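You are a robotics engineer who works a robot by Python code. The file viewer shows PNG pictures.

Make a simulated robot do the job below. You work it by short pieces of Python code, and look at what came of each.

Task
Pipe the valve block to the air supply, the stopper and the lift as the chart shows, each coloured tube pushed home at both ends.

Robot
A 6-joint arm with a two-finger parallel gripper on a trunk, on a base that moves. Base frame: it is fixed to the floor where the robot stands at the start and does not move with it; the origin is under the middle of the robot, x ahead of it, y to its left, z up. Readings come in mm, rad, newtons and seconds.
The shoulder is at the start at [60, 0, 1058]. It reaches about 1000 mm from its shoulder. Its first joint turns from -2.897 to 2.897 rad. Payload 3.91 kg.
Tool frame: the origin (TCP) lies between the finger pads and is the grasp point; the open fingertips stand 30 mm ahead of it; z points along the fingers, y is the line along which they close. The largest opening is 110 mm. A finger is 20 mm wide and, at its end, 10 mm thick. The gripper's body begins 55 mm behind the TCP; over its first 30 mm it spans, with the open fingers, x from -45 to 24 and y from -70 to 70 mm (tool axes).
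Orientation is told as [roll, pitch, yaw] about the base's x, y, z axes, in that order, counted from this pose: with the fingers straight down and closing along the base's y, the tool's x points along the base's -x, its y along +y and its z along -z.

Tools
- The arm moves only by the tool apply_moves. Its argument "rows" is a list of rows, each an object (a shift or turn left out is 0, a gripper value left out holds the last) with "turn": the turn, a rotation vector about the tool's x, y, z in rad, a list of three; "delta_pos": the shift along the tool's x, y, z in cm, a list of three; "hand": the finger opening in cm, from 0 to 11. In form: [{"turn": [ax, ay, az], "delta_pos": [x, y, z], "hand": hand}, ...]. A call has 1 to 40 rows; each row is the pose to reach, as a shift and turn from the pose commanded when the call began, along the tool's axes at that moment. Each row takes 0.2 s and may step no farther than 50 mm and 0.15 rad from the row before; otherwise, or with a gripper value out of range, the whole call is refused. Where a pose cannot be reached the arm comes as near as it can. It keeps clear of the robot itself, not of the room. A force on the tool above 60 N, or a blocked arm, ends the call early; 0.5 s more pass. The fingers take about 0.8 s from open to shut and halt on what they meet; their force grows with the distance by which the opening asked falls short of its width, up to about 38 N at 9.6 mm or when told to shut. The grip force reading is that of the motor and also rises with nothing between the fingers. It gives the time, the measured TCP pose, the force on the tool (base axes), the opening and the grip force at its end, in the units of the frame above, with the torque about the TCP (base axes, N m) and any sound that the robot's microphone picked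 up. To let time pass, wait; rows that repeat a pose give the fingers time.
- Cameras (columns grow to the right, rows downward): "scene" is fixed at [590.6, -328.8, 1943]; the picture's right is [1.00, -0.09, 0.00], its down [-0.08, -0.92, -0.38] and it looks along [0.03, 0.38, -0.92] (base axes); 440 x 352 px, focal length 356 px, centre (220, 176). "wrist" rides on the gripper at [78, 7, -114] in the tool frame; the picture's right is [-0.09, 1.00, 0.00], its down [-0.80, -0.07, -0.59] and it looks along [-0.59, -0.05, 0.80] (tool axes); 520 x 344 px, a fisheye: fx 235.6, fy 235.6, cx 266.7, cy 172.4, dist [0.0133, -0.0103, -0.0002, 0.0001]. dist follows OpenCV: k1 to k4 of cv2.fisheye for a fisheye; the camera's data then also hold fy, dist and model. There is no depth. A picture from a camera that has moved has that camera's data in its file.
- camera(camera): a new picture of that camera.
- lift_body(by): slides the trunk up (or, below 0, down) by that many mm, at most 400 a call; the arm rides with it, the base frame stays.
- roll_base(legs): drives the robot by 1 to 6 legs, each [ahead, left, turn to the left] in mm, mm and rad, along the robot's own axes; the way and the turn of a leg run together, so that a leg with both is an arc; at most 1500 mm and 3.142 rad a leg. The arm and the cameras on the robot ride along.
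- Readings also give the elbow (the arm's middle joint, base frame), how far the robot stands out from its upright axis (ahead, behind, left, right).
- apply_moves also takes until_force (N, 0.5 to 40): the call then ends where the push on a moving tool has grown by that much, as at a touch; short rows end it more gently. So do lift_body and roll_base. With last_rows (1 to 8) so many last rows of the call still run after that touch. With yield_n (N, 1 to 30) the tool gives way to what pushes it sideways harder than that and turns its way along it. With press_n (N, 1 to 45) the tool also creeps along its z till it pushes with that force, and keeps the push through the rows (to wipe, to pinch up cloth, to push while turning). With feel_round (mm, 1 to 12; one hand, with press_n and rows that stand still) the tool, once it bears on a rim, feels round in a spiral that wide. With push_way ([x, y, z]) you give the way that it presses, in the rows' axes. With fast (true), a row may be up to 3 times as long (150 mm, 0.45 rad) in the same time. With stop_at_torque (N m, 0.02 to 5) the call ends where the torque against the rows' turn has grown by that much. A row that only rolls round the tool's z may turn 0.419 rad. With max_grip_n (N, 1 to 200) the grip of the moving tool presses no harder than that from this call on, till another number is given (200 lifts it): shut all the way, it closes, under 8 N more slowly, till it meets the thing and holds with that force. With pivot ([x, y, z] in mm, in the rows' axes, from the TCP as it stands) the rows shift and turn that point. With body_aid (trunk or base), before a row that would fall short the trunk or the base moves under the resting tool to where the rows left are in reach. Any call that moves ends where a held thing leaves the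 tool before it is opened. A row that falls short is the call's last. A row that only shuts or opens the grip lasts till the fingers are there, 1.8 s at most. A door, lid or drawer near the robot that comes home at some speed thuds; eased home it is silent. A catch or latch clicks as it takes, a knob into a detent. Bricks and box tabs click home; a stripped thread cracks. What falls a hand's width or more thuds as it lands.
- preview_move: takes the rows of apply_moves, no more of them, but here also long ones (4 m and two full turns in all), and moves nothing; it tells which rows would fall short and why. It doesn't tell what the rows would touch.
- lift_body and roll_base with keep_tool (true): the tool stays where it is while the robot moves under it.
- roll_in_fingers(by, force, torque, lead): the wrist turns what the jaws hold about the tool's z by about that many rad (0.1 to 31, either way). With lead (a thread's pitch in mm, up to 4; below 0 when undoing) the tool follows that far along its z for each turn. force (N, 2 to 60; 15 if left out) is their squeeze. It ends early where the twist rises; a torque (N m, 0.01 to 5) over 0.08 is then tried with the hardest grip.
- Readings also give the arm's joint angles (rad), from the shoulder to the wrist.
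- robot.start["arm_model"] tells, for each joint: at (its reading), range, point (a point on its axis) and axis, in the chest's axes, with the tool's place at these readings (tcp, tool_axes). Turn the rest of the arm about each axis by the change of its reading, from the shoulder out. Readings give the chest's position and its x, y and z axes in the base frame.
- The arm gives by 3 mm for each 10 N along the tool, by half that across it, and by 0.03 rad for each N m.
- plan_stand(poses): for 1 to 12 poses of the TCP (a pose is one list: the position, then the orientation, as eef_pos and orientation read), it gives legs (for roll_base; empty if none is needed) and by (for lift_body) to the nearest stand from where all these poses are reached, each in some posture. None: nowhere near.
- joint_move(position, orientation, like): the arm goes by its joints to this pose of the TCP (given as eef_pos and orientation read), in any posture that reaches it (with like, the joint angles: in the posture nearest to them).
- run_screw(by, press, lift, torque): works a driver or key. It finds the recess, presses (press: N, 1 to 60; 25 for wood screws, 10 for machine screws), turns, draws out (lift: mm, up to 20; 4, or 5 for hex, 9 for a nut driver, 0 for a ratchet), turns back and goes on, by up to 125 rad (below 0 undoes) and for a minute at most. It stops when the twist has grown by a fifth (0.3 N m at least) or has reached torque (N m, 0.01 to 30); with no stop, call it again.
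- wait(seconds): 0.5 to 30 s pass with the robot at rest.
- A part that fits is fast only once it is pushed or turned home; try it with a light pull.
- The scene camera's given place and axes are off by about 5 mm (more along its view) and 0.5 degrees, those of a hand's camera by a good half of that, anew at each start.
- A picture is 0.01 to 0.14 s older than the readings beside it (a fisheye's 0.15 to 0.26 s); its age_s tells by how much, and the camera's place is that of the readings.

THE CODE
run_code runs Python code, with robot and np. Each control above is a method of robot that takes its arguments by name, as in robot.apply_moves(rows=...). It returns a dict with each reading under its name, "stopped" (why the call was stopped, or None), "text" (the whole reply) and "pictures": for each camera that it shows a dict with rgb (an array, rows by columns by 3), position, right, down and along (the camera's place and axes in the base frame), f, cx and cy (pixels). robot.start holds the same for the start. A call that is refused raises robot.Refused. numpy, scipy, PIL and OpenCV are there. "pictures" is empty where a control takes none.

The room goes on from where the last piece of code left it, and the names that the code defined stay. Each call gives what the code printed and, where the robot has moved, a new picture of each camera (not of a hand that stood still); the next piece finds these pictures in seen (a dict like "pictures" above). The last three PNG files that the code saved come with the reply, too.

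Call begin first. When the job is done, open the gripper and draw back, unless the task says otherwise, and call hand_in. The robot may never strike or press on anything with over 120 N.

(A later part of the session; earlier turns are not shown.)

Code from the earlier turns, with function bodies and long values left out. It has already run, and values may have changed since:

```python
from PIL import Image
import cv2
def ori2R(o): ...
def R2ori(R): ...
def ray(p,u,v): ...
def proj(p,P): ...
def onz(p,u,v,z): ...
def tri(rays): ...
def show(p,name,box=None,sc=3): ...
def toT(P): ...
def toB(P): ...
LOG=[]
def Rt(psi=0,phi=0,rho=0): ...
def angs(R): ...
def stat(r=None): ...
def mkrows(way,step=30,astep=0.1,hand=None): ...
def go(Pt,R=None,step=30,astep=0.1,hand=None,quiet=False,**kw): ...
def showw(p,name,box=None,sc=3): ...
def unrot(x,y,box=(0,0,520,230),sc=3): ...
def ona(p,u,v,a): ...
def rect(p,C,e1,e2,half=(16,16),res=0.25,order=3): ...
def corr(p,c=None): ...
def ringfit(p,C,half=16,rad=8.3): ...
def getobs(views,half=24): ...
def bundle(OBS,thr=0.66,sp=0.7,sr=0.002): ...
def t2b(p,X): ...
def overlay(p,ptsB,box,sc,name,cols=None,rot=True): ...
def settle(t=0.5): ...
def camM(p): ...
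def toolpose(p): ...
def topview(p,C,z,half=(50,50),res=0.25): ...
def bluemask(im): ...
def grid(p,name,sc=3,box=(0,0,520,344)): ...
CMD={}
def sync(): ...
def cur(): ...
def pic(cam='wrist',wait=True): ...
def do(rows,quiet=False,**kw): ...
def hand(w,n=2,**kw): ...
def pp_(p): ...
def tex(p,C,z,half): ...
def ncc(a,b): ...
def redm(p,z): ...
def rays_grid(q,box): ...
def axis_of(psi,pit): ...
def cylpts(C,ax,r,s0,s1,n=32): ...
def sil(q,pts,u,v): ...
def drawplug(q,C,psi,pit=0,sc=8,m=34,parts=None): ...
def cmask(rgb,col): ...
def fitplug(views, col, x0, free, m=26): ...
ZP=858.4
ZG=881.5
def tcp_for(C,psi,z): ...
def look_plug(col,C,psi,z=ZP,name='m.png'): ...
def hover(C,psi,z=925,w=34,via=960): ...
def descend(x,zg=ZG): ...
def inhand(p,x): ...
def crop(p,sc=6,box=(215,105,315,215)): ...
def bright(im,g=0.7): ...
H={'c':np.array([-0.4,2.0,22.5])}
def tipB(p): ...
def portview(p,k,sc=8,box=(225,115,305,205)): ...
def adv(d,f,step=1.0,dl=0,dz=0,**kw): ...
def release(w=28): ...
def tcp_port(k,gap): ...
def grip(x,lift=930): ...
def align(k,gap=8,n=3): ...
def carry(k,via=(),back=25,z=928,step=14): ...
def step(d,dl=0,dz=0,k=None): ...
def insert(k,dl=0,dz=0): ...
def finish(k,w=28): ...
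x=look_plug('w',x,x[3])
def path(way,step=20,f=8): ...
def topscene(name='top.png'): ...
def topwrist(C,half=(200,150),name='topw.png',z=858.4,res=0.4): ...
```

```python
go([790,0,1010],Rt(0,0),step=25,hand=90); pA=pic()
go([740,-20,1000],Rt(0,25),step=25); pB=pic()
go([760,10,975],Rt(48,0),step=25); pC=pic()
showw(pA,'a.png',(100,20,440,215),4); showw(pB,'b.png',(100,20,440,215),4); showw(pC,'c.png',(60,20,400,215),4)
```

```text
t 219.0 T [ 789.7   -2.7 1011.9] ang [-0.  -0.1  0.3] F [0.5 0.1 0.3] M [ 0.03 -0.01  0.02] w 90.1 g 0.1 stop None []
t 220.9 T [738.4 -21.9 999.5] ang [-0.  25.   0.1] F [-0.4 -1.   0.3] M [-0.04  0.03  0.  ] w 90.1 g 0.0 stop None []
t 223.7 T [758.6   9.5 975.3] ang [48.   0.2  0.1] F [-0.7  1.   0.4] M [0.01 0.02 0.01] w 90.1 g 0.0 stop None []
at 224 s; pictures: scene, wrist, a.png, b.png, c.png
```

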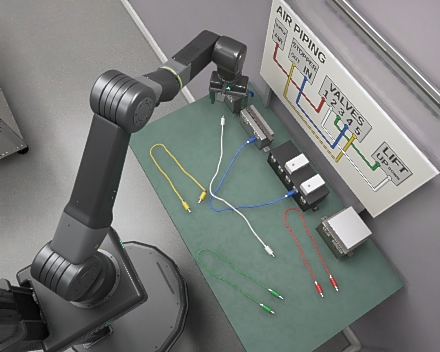

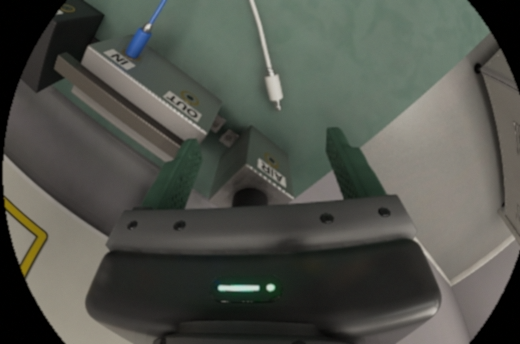

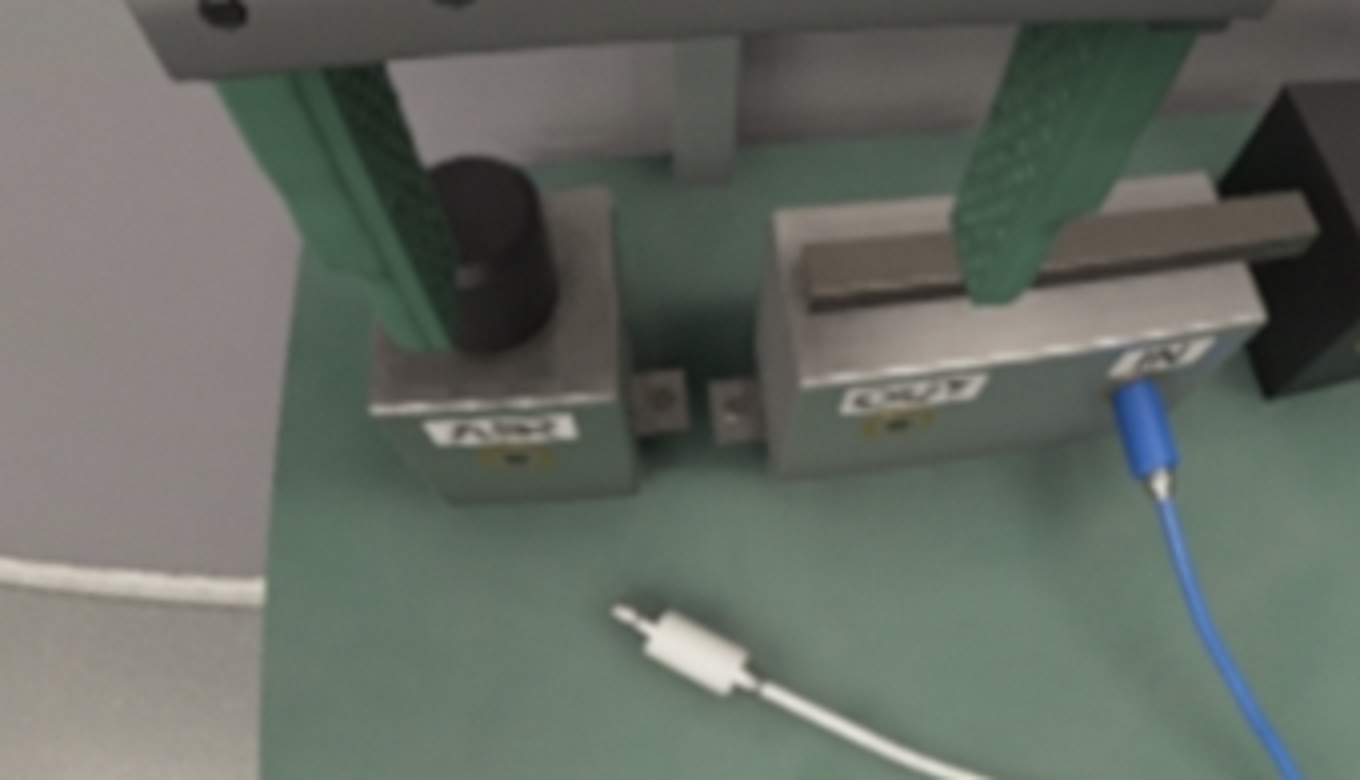

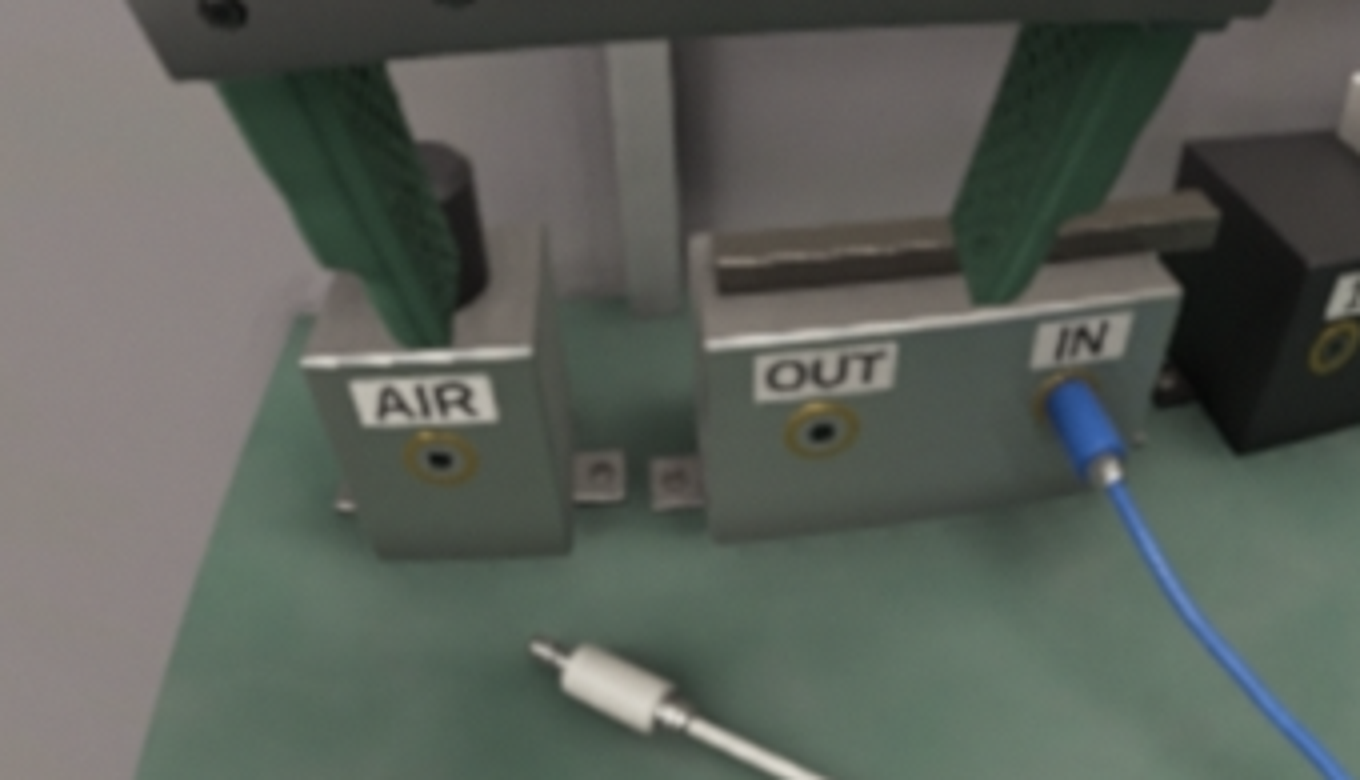

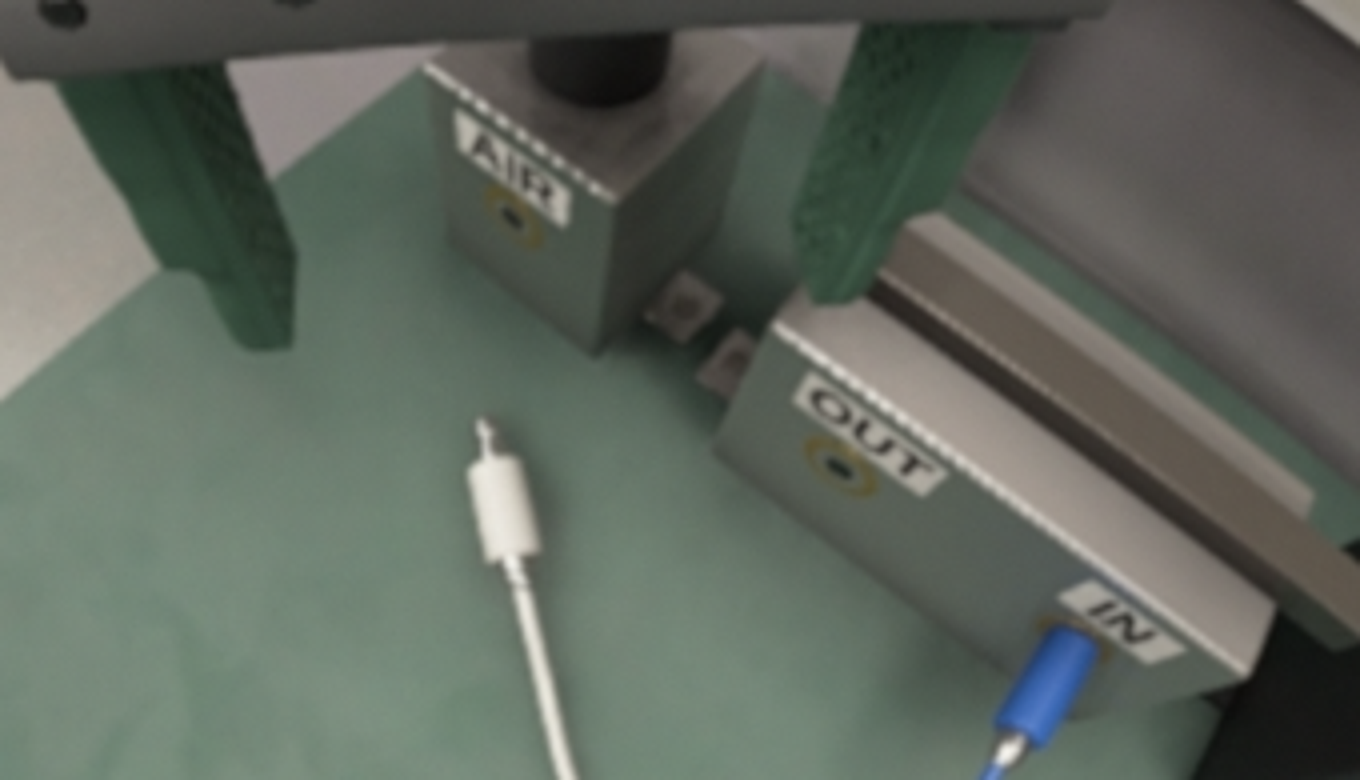

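```python
bA=(100,20,440,215); bC=(60,20,400,215)
def T3(*a): 
    P,e=tri([ray(corr(p),*unrot(x,y,b,4)) for p,x,y,b in a]); return toT(P).round(1),np.round(e,1)
print('bar top front-left',T3((pA,811,294,bA),(pB,718,264,bA),(pC,880,271,bC)))
print('stopper top front-left',T3((pA,801,383,bA),(pB,706,347,bA),(pC,777,322,bC)))
print('supply top front-right',T3((pA,616,397,bA),(pB,532,353,bA),(pC,616,200,bC)))
print('knob top right/back',T3((pA,475,157,bA),(pB,432,143,bA)))
x=fitplug([pA,pB,pC],'w',[742,10,ZP,54,0,6.6,24],[0,1,3]); print(x)
R=Rt(x[3],0); T=tcp_for(x[:3],x[3],ZG)
for c in ([-45,-70,-55],[24,-70,-55],[-45,70,-55]): print(T+toT(R@np.array(c)))
```

```text
bar top front-left (array([812.4, -28.8, 932.3]), array([3. , 2.7, 4.6]))
stopper top front-left (array([792.1, -21.9, 924.2]), array([0.3, 0.3, 0.5]))
supply top front-right (array([791.4,  20.7, 926.7]), array([0.7, 0.6, 0.2]))
knob top right/back (array([835.5,  46.9, 962.8]), array([1.5, 1.5]))
[738.869   7.155 858.4    55.694   0.      6.6    24.   ]
[823.143   2.92  936.5  ]
[784.253 -54.076 936.5  ]
[707.498  81.827 936.5  ]
at 224 s; pictures: none, as the robot has not moved
```

```python
go([738,5,975],Rt(55,0),hand=32); hand(32,2,quiet=True)
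hover(x[:3],x[3],w=32)
x=look_plug('w',x,x[3],name='m1.png')
descend(x); x2=look_plug('w',x,x[3]); pp_(LOG[-1]); print(inhand(LOG[-1],x),inhand(LOG[-1],x2))
```

```text
t 225.2 T [737.    2.9 975.6] ang [54.9 -0.  -0.1] F [ 0.   1.  -0.2] M [-0.03 -0.01  0.  ] w 32.1 g 0.0 stop None []
t 226.6 T [739.5   4.6 926. ] ang [55.9  0.3  0.2] F [-0.1 -0.4 -0.1] M [ 0.02  0.04 -0.07] w 32.1 g 0.0 stop None []
plug [739.068   7.245 858.4    56.29 ]
t 230.7 T [740.2   5.3 881.6] ang [56.3 -0.1 -0.3] F [ 0.1 -0.2  0.7] M [0.02 0.   0.02] w 32.1 g 0.1 stop None []
plug [738.342   8.447 858.4    55.91 ]
cam-pose T [738.74   6.25 881.89] ang [56.44 -0.06 -0.31] | cmd [738.74   6.25 881.89] [56.44 -0.06 -0.31]
(array([-1.031,  0.403, 23.491]), array([-1.   , -0.003, -0.001])) (array([-1.632,  1.673, 23.484]), array([-1.   , -0.009, -0.001]))
at 231 s; pictures: scene, wrist, m1.png, m.png
```

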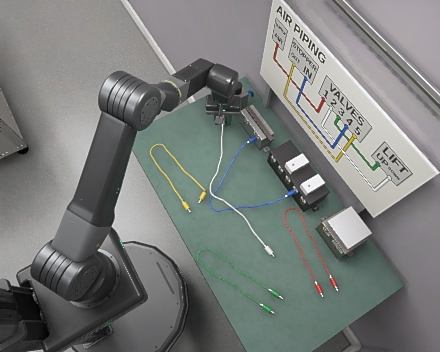

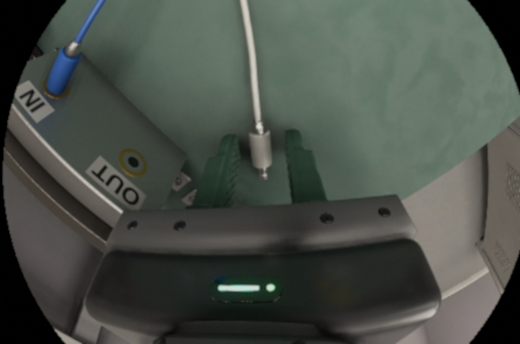

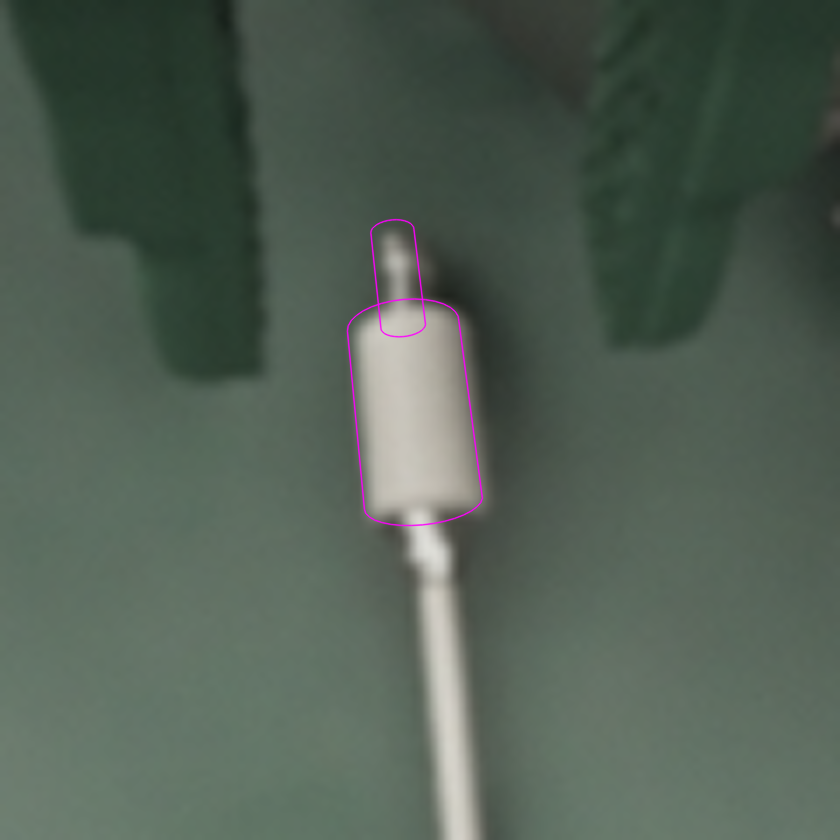

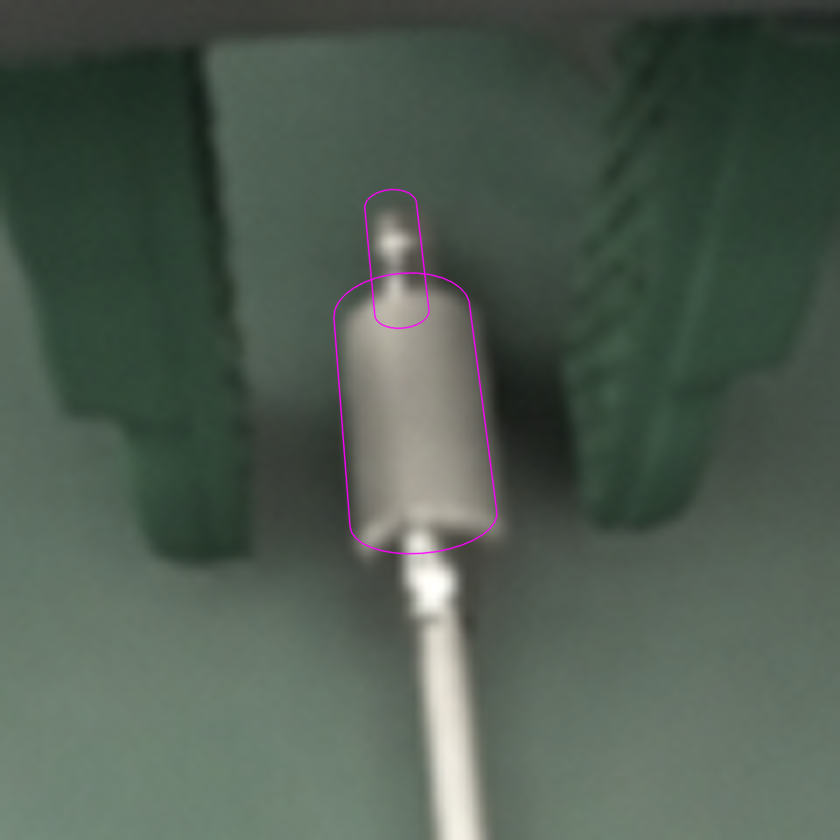

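```python
grip(x,lift=980)
if carry('2',via=[([715,-130,1000],Rt(25,0)),([725,-262,975],Rt(0,0))],step=20): align('2')
```

```text
t 232.6 T [740.2   5.4 881.9] ang [56.3 -0.1 -0.3] F [ 0.4 -0.1  0. ] M [ 0.   -0.04  0.01] w 12.3 g 38.6 stop None []
in hand [-1.031  2.    23.487]
t 235.7 T [739.9   5.5 979.7] ang [56.3 -0.1 -0.3] F [ 0.  -0.4  0.1] M [-0.02 -0.   -0.01] w 12.3 g 38.4 stop None []
t 252.1 T [ 757.1 -262.2  920.9] ang [-0.2 -0.3 -0.1] F [-0.6 -0.6 -0.3] M [ 0.    0.   -0.01] w 12.3 g 38.0 stop None []
err [ 0.55 -0.15  1.33] ang [-0.2  -0.32 -0.08]
err [-1.07 -0.26  0.42] ang [ 0.36  0.2  -0.  ]
at 254 s; pictures: scene, wrist, m1.png, m.png
```

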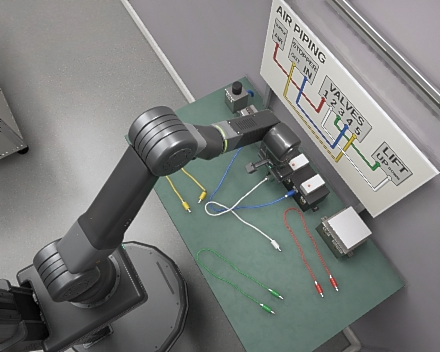

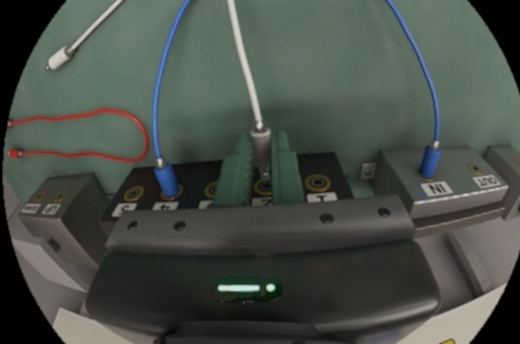

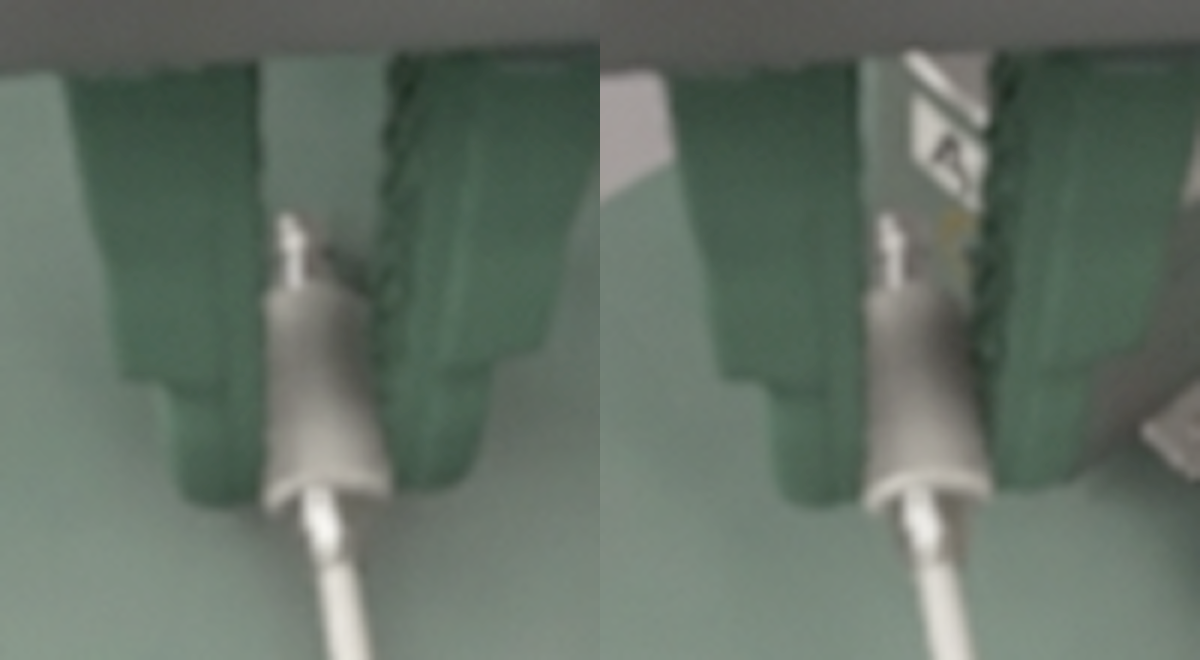

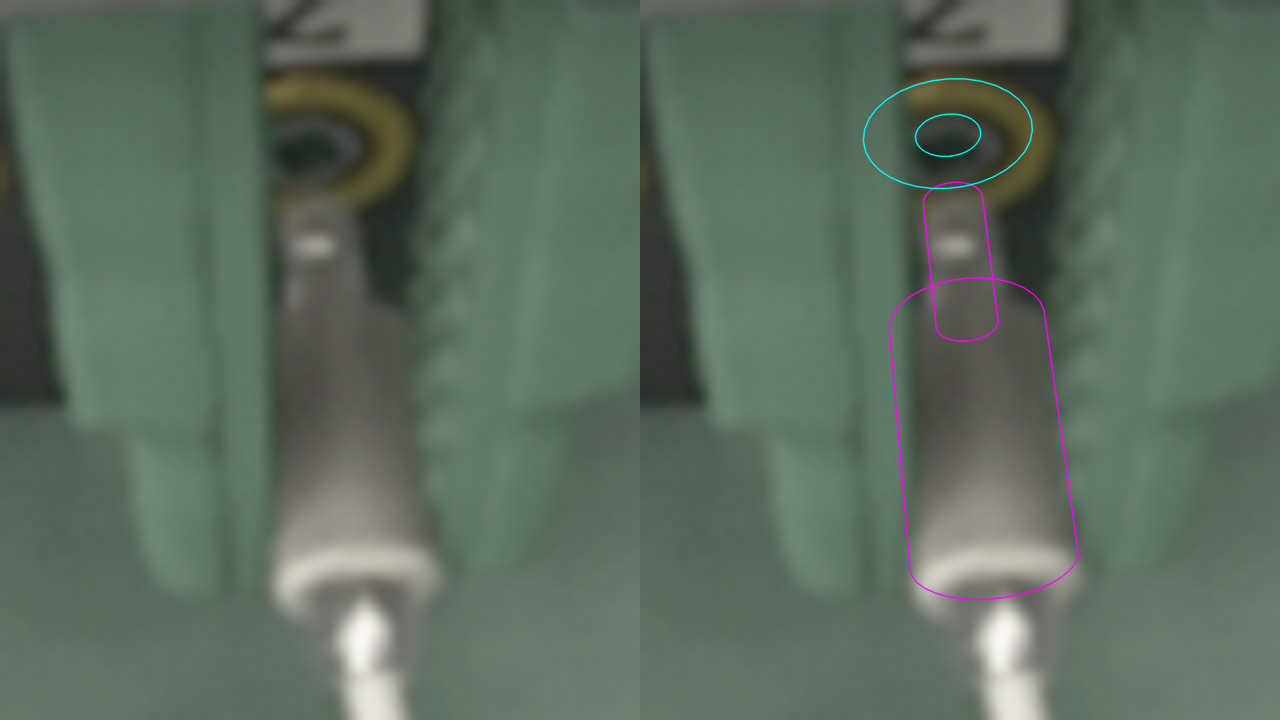

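```python
H['c'][0]=-0.3
if insert('2',0,-0.3): finish('2')
```

```text
cmd [ 0.5  0.  -0.3] tip [1.2 0.1 0.3] F [-1.  -0.1  1. ] M [-0.01  0.    0.01] [0.4 0.2 0. ] 
cmd [ 2.   0.  -0.3] tip [ 2.4 -0.1  1.1] F [-2.3  1.6  2.4] M [0.03 0.02 0.05] [0.5 0.2 0.1] 
cmd [3.5 0.2 0.2] tip [3.3 0.2 1.1] F [-3.3 -0.3 -1.2] M [ 0.    0.05 -0.02] [0.4 0.  0.1] 
cmd [5.  0.2 0.2] tip [3.4 0.5 0.7] F [-4.   1.3  0.2] M [0.02 0.07 0.01] [ 0.4 -0.   0.1] 
cmd [6.5 0.2 0.2] tip [6.1 0.1 1.1] F [-3.   0.5 -0.5] M [0.03 0.02 0.02] [ 0.3 -0.1  0.1] 
cmd [8.  0.2 0.2] tip [7.7 1.6 1.9] F [-4.4 -1.2 -0.2] M [-0.01  0.13 -0.02] [ 0.4 -0.1  0.1] 
cmd [9.5 0.2 0.2] tip [7.8 0.6 1. ] F [-7.  -0.5  0.5] M [0.02 0.13 0.02] [ 0.4 -0.2 -0. ] 
cmd [11.   0.2  0.2] tip [8.5 0.9 1.3] F [-9.7  0.5  1.2] M [0.   0.19 0.04] [ 0.3 -0.4  0. ] 
cmd [12.5  0.2  0.2] tip [9.6 0.9 1.3] F [-10.7   1.1   0.4] M [0.02 0.28 0.  ] [ 0.4 -0.5  0.1] 
cmd [14.   0.2  0.2] tip [12.9  0.6  0.7] F [-8.5  0.9  1.1] M [0.01 0.21 0.  ] [ 0.4 -0.3  0.1] ['heard: snap']
cmd [15.5  0.2  0.2] tip [11.9 -0.8  0.6] F [-10.2  -0.8   1.9] M [0.01 0.23 0.  ] [ 0.4 -0.4 -0. ] 
cmd [17.   0.2  0.6] tip [12.9 -0.6  1.3] F [-12.5  -0.6   1.9] M [-0.01  0.3   0.03] [ 0.3 -0.7  0. ] 
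cmd [18.5  0.2  1.1] tip [12.7  0.5  1.2] F [-14.2   0.6   1.8] M [0.05 0.32 0.02] [ 0.4 -0.7  0.1] 
cmd [20.   0.2  1.5] tip [13.  -1.2  2. ] F [-20.3   1.6  -0.5] M [0.03 0.53 0.  ] [ 0.3 -1.1  0.1] 
snap True
cmd [12.7  0.2  1. ] tip [15.1 -0.   0.1] F [-3.3  0.3  0.2] M [-0.04  0.16 -0.01] [ 0.4 -0.2 -0. ] 
cmd [11.5  0.2  1. ] tip [12.5 -0.1  0.8] F [ 1.5  0.4 -1.2] M [ 0.02  0.07 -0.01] [0.4 0.3 0.1] 
cmd [10.3  0.2  1. ] tip [12.4 -0.1  0.9] F [ 4.8  1.2 -3.4] M [-0.02 -0.01 -0.01] [0.3 0.4 0. ] 
cmd [9.1 0.2 1. ] tip [12.9  0.4  0.5] F [ 9.5 -0.2 -4.7] M [ 0.01 -0.09  0.03] [0.3 0.5 0. ] 
pull test held True
cmd [16.   0.2  1. ] tip [12.7 -1.3  1.8] F [-8.3  0.9  1.2] M [-0.01  0.16  0.01] [ 0.3 -0.4  0. ] 
cmd [13.2  0.2  1. ] tip [12.4  1.1  1.5] F [-3.4 -0.   0.5] M [ 0.02  0.11 -0.03] [ 0.3 -0.1  0. ] 
t 278.1 T [ 776.4 -261.9  959.6] ang [ 0.4 -0.1  0.1] F [-0.7 -0.7 -0.5] M [0.01 0.   0.01] w 28.1 g 0.1 stop None []
at 279 s; pictures: scene, wrist, m.png, m1.png
```

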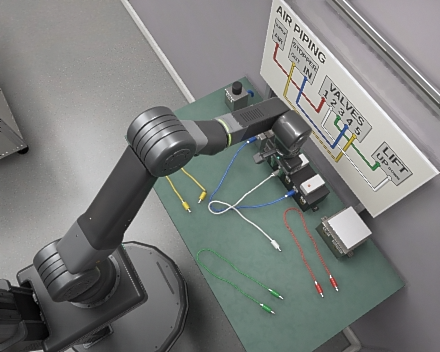

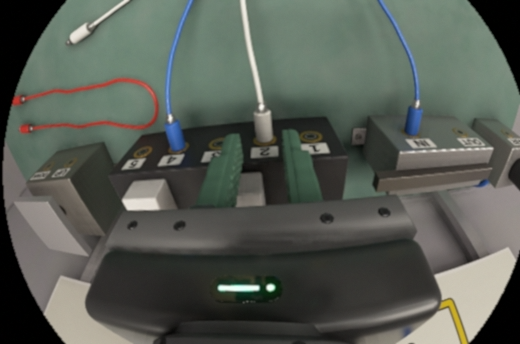

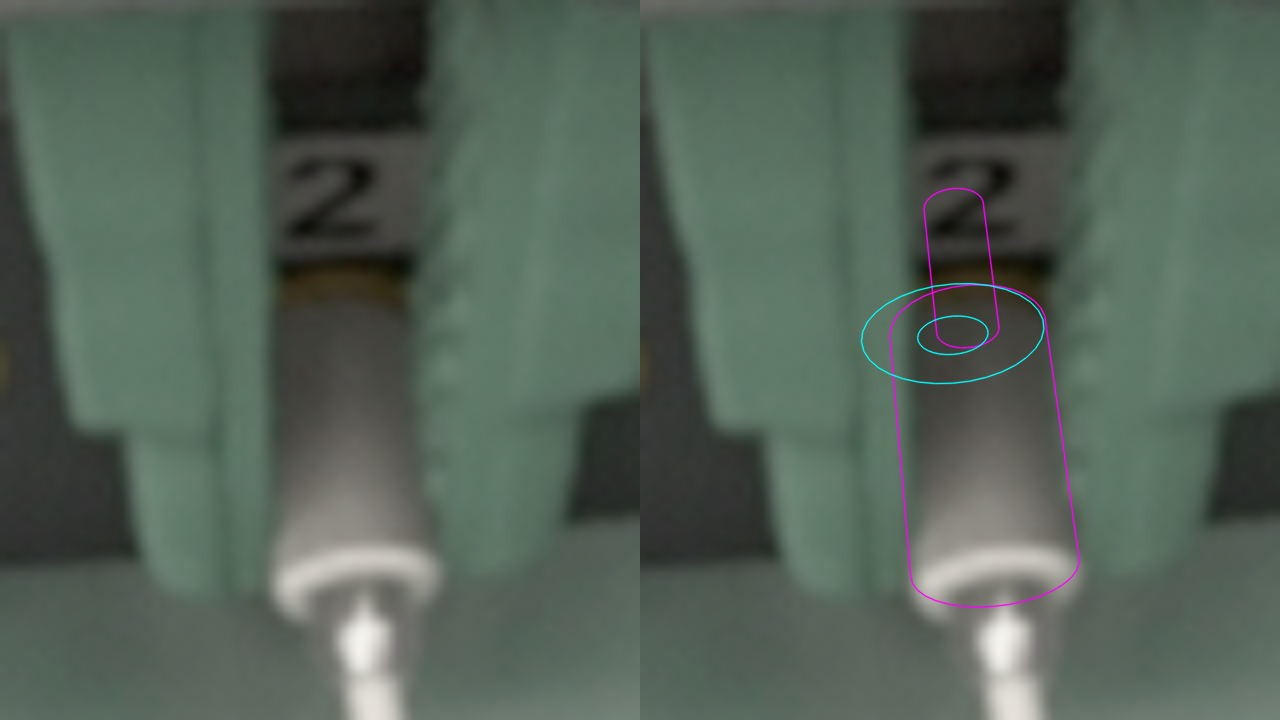

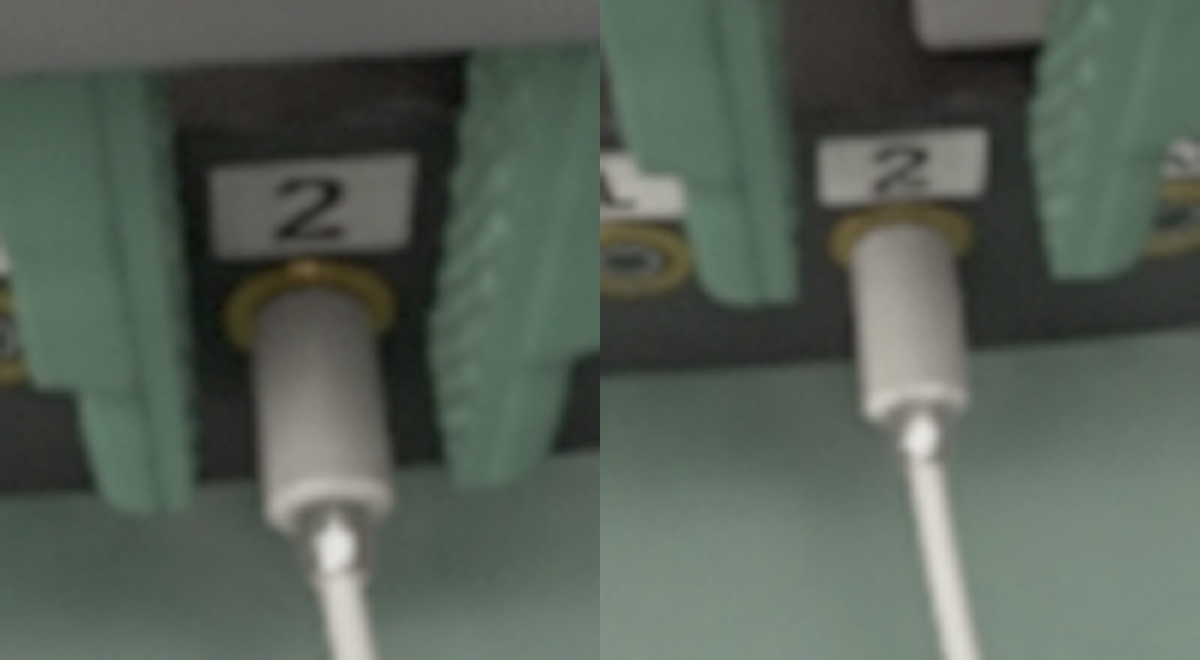

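```python
go([730,-400,1000],Rt(-45,0),step=35,astep=0.13)
go([715,-640,990],Rt(-96,0),step=35,astep=0.13,hand=34)
topwrist([700,-570],(150,130))
```

```text
t 280.7 T [ 730.9 -399.9  999.3] ang [-44.8   0.2   0.2] F [-0.5 -0.8  0.7] M [ 0.01 -0.    0.01] w 28.1 g 0.0 stop None []
t 283.2 T [ 715.7 -639.3  989.4] ang [-96.   -0.3   0.2] F [-0.8 -0.1  0.5] M [ 0.01 -0.03 -0.03] w 34.3 g 0.1 stop None []
at 284 s; pictures: scene, wrist, topw.png
```

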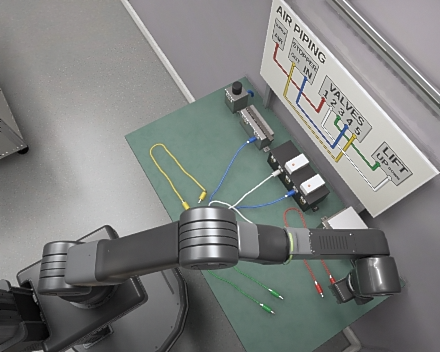

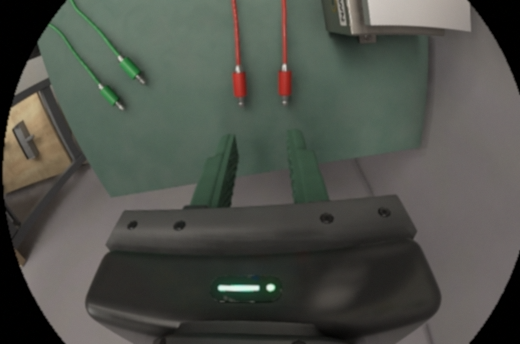

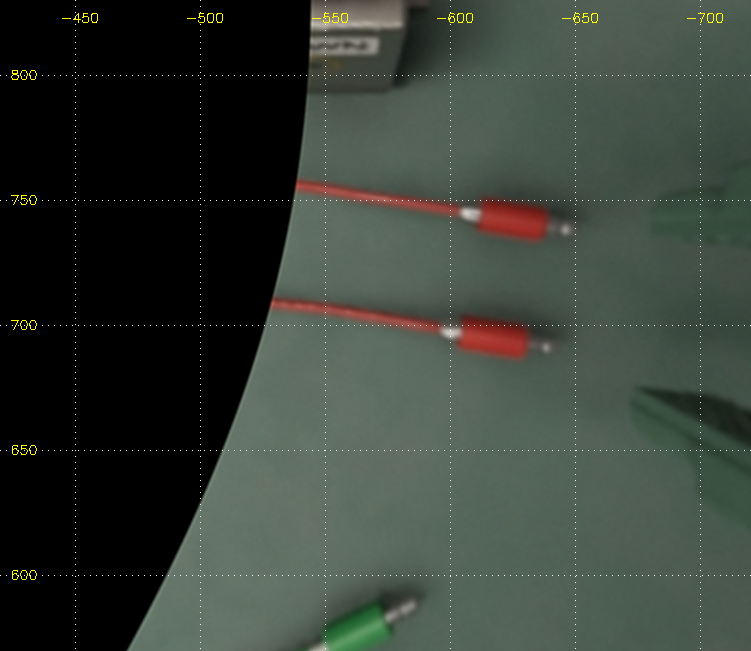

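```python
hover([742,-626,ZP],-99,w=32)
x=look_plug('r',[742,-626],-99,name='m1.png')
descend(x); x=look_plug('r',x,x[3]); pp_(LOG[-1]); print(inhand(LOG[-1],x))
```

```text
t 285.3 T [ 740.5 -624.3  923.3] ang [-98.6  -0.2   0.3] F [ 0.6 -0.8 -0.4] M [ 0.02 -0.01 -0.02] w 32.4 g 0.0 stop None []
plug [ 742.836 -623.387  858.4    -99.419]
t 289.3 T [ 742.4 -623.5  882.2] ang [-99.2  -0.1  -0.1] F [ 0.   0.3 -0.2] M [0.02 0.   0.  ] w 32.4 g 0.0 stop None []
plug [ 741.703 -624.867  858.4    -99.03 ]
cam-pose T [ 740.74 -623.11  882.94] ang [-99.26   0.13  -0.22] | cmd [ 740.74 -623.11  882.94] [-99.26   0.13  -0.22]
(array([-1.521,  1.321, 24.539]), array([-1.   ,  0.004,  0.002]))
at 290 s; pictures: scene, wrist, m1.png, m.png
```

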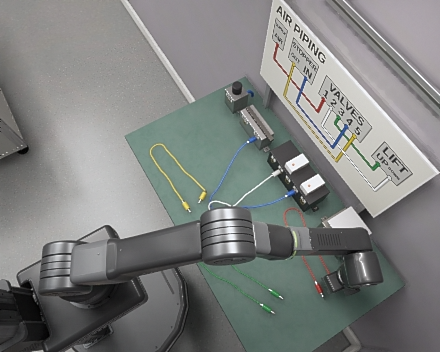

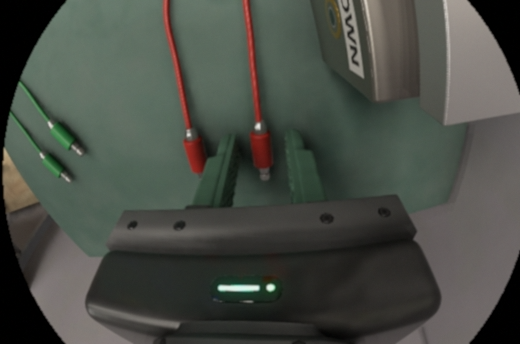

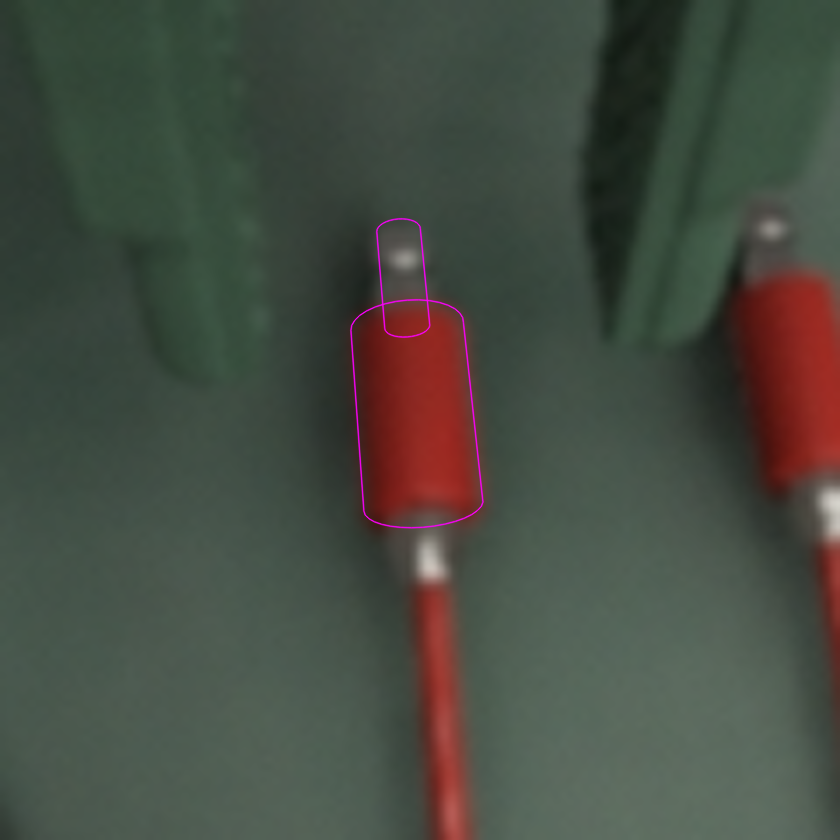

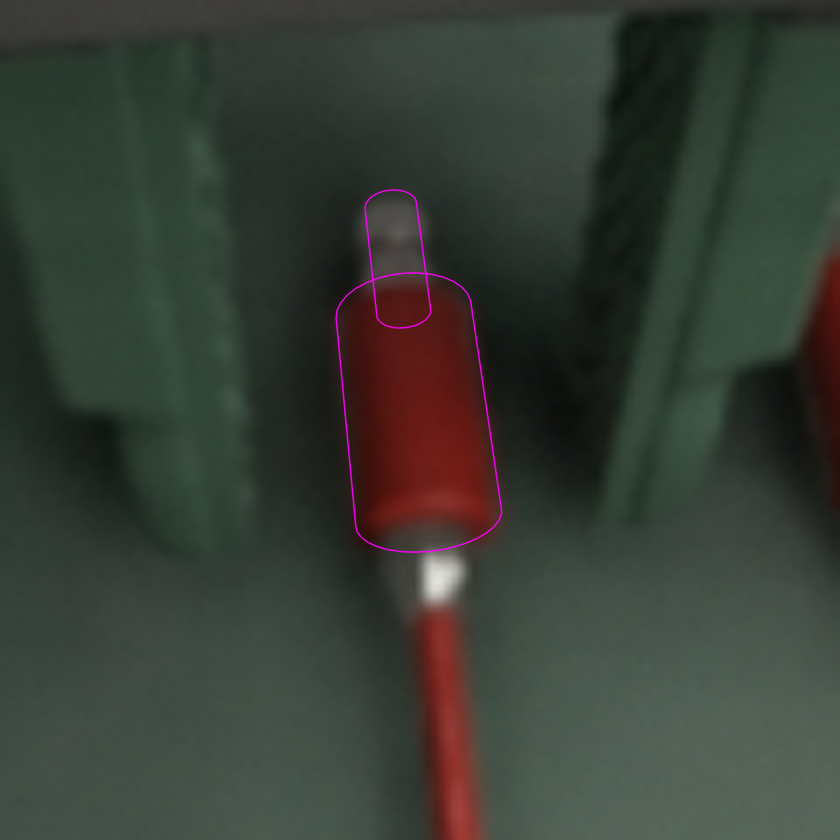

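```python
T=toT(CMD['P']); go(T+[0,0,-1],None,quiet=True); x=look_plug('r',x,x[3])
grip(x,lift=960)
path([([710,-580,1040],Rt(-80,0)),([700,-430,1110],Rt(-30,0)),([700,-270,1100],Rt(20,0))])
```

```text
plug [ 743.056 -624.898  858.4    -99.312]
t 292.2 T [ 741.6 -624.5  880.5] ang [-99.2  -0.1  -0.2] F [-0.3 -0.1  0.7] M [ 0.02 -0.04  0.01] w 12.5 g 38.0 stop None []
in hand [-1.849  2.    22.723]
t 294.7 T [ 741.6 -621.3  960.6] ang [-99.2  -0.1  -0.2] F [0.1 0.5 0.6] M [ 0.02 -0.03  0.01] w 12.5 g 37.9 stop None []
t 314.1 T [ 699.7 -269.8 1100. ] ang [20.  -0.2 -0.1] F [-0.2 -0.  -0.2] M [ 0.01 -0.06 -0.02] w 12.5 g 37.9 stop None []
at 314 s; pictures: scene, wrist, m.png, m1.png
```

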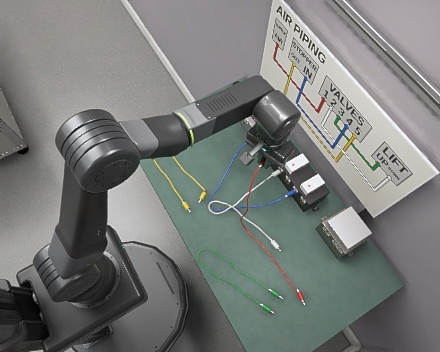

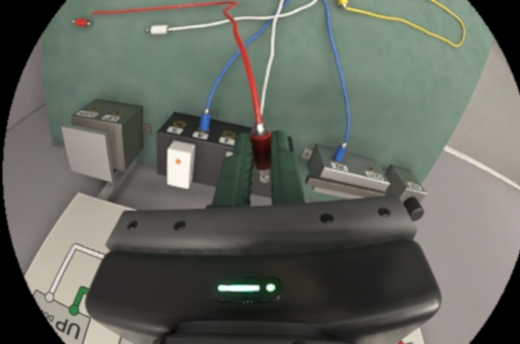

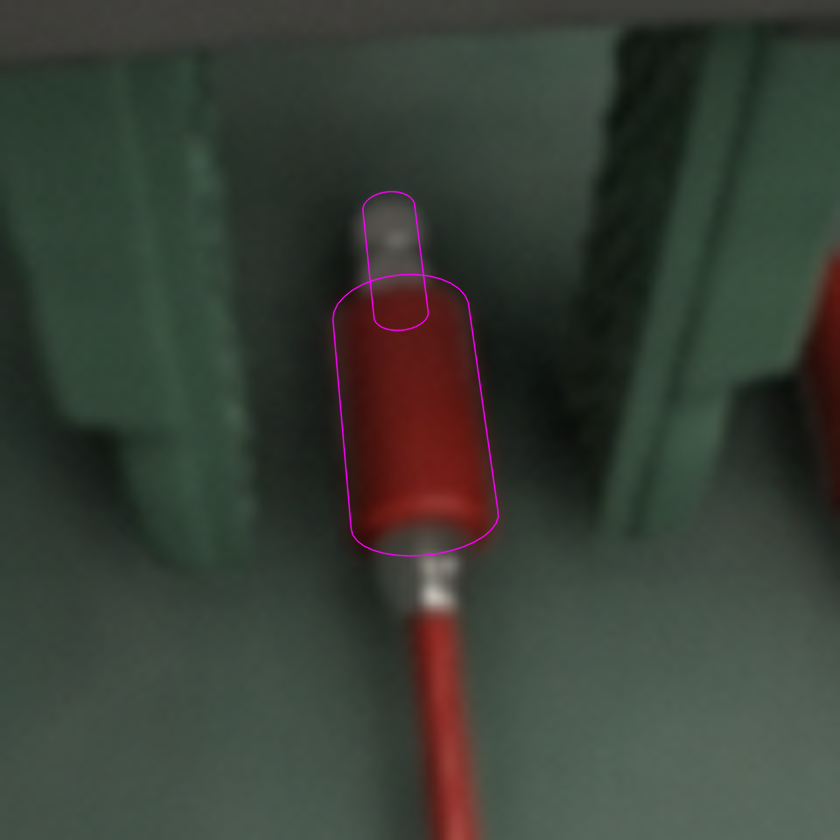

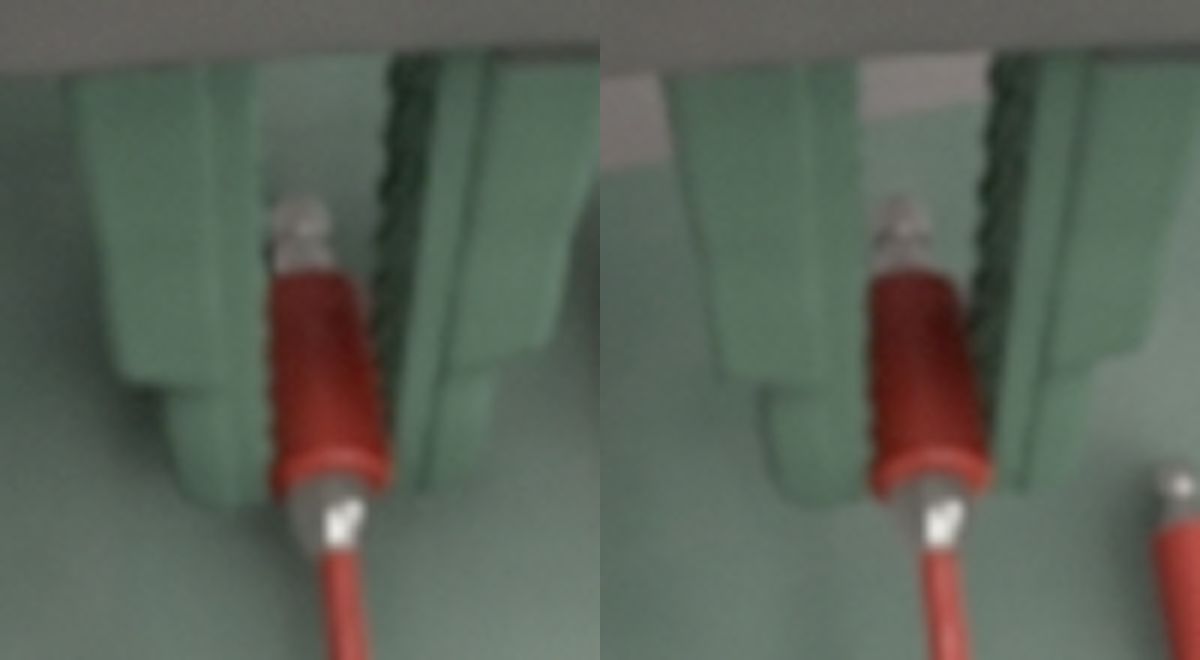

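```python
if carry('AIR',via=[([715,-100,1050],Rt(40,0)),([720,45,985],Rt(25,0))],step=20): align('AIR')
```

```text
t 335.1 T [754.5  49.2 918.6] ang [ 0.3 -0.2 -0.2] F [-0.1 -1.4 -1.1] M [-0.01  0.02 -0.01] w 12.5 g 38.3 stop None []
err [-0.54  0.17 -0.28] ang [ 0.29 -0.18 -0.2 ]
at 336 s; pictures: scene, wrist, m.png
```

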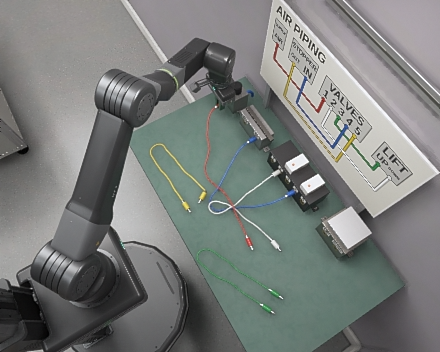

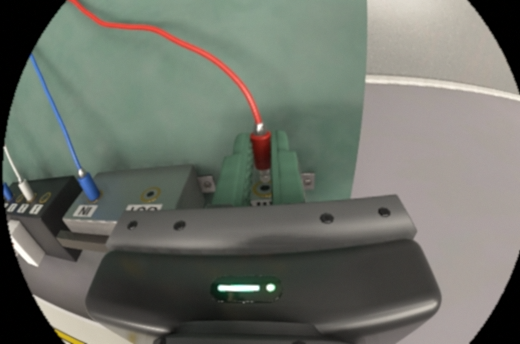

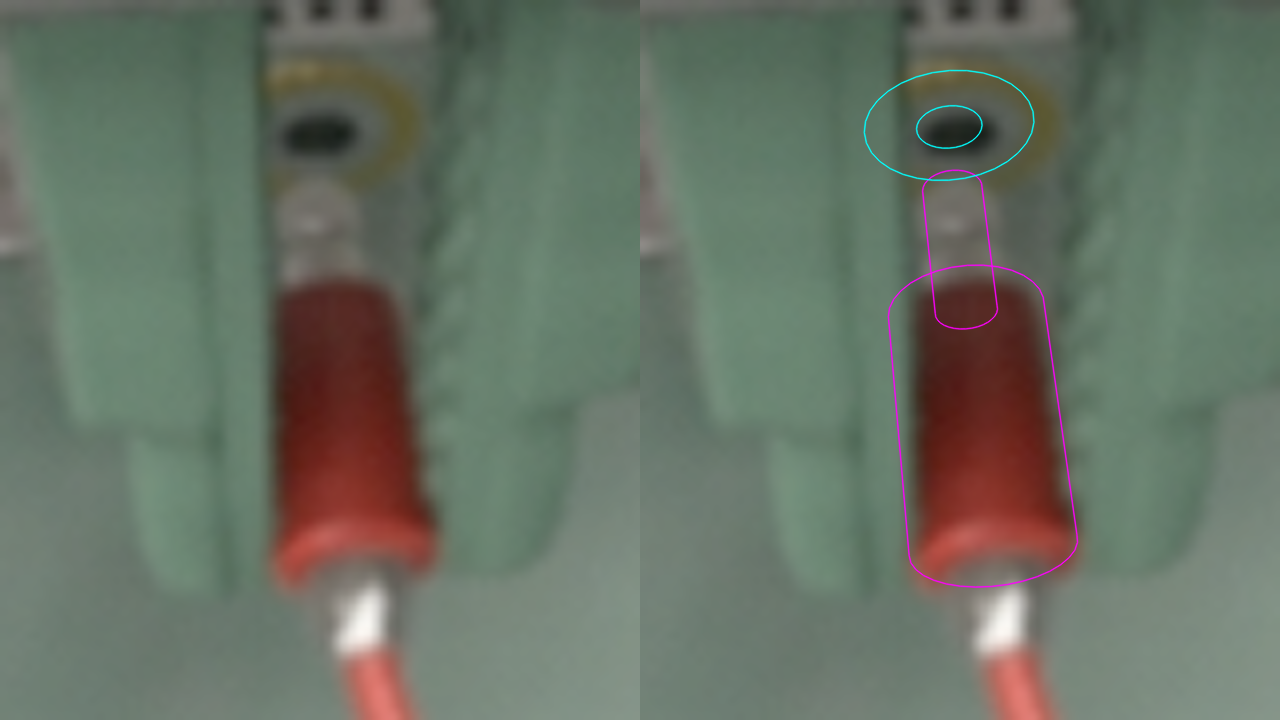

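```python
if insert('AIR',-0.7,-0.3): finish('AIR')
```

```text
cmd [ 0.5 -0.7 -0.3] tip [-0.6  0.1  2.8] F [ 0.2 -0.5  0. ] M [-0.02  0.01  0.02] [ 0.4  0.5 -0.1] 
cmd [ 2.  -0.7 -0.3] tip [2.1 0.3 1.2] F [-2.7 -1.2  0.4] M [0.   0.01 0.  ] [ 0.3  0.6 -0.1] 
cmd [ 3.5 -0.7 -0.3] tip [ 1.4 -0.5  1.9] F [-2.1  0.2  0.8] M [0.02 0.04 0.01] [ 0.4  0.4 -0.1] 
cmd [ 5.  -0.7 -0.3] tip [ 3.5 -0.7  1.8] F [-4.9  0.2  2. ] M [-0.    0.04  0.  ] [ 0.3  0.2 -0.1] 
cmd [ 6.5 -0.7  0.1] tip [ 5.8 -0.7  1.7] F [-2.6  1.4  1.7] M [0.02 0.06 0.03] [ 0.4  0.4 -0.2] 
cmd [ 8.  -0.7  0.5] tip [6.  0.4 0.1] F [-4.1  0.1  0.3] M [0.01 0.06 0.02] [ 0.4  0.2 -0.2] 
cmd [ 9.5 -0.7  0.5] tip [ 6.3 -0.4  0.8] F [-6.2  0.3 -0.1] M [-0.01  0.15  0.  ] [ 0.3  0.1 -0.2] 
cmd [11.  -0.7  0.5] tip [7.5 0.6 1.8] F [-7.9  0.8  2.7] M [-0.02  0.14  0.02] [ 0.4 -0.  -0.3] 
cmd [12.5 -0.7  1.1] tip [ 7.1 -0.5  0.6] F [-9.9 -1.2  1.3] M [-0.04  0.22 -0.04] [ 0.3 -0.2 -0.3] 
cmd [14.  -0.7  1.1] tip [10.9  0.7  1.5] F [-8.9 -0.9 -1.6] M [-0.04  0.24 -0.01] [ 0.3 -0.1 -0.2] 
cmd [15.5 -0.7  0.8] tip [10.5  0.4  1.3] F [-8.8 -1.1 -0.2] M [-0.03  0.18  0.02] [ 0.3 -0.1 -0.2] ['heard: snap']
cmd [17.  -0.7  0.8] tip [12.5 -1.   1.6] F [-11.2   0.3   0.2] M [-0.    0.25  0.  ] [ 0.2 -0.2 -0.3] 
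cmd [18.5 -0.7  0.8] tip [11.9 -1.   2. ] F [-13.3   0.9   0.6] M [-0.03  0.23  0.  ] [ 0.4 -0.3 -0.3] 
cmd [20.  -0.7  0.8] tip [12.6 -0.5  1.2] F [-16.1   0.5  -0.5] M [-0.    0.31  0.01] [ 0.4 -0.5 -0.4] 
cmd [21.5 -0.7  0.8] tip [12.3  0.   0.5] F [-20.9  -1.4   0.4] M [-0.04  0.38 -0.02] [ 0.3 -0.7 -0.4] 
snap True
cmd [14.  -0.7  0.3] tip [12.2 -0.1  1.6] F [-4.   1.5  1. ] M [0.03 0.16 0.02] [ 0.3  0.1 -0.1] 
cmd [12.8 -0.7  0.3] tip [12.2 -0.1  1.5] F [-0.1  1.4 -2.3] M [ 0.04  0.11 -0.01] [ 0.3  0.2 -0.1] 
cmd [11.6 -0.7  0.3] tip [11.  -0.3  0.3] F [ 4.5  0.1 -1.1] M [ 0.01 -0.04  0.  ] [0.4 0.6 0. ] 
cmd [10.4 -0.7  0.3] tip [11.9  0.   1.2] F [ 8.3  0.9 -1.9] M [ 0.01 -0.15  0.  ] [ 0.4  0.9 -0.1] 
pull test held True
cmd [16.9 -0.7  0.3] tip [13.5 -0.7  2. ] F [-12.9  -1.3   2.1] M [-0.04  0.17  0.01] [ 0.2 -0.3 -0.1] 
cmd [12.6 -0.7  0.3] tip [12.6 -0.2  1.3] F [-2.4  0.3 -0.5] M [-0.04  0.11 -0.01] [0.3 0.  0. ] 
t 362.3 T [770.9  47.2 960.1] ang [0.3 0.1 0.1] F [-0.2  0.5 -0.4] M [-0.02  0.01  0.  ] w 28.7 g 0.1 stop None []
at 363 s; pictures: scene, wrist, m.png, m1.png
```

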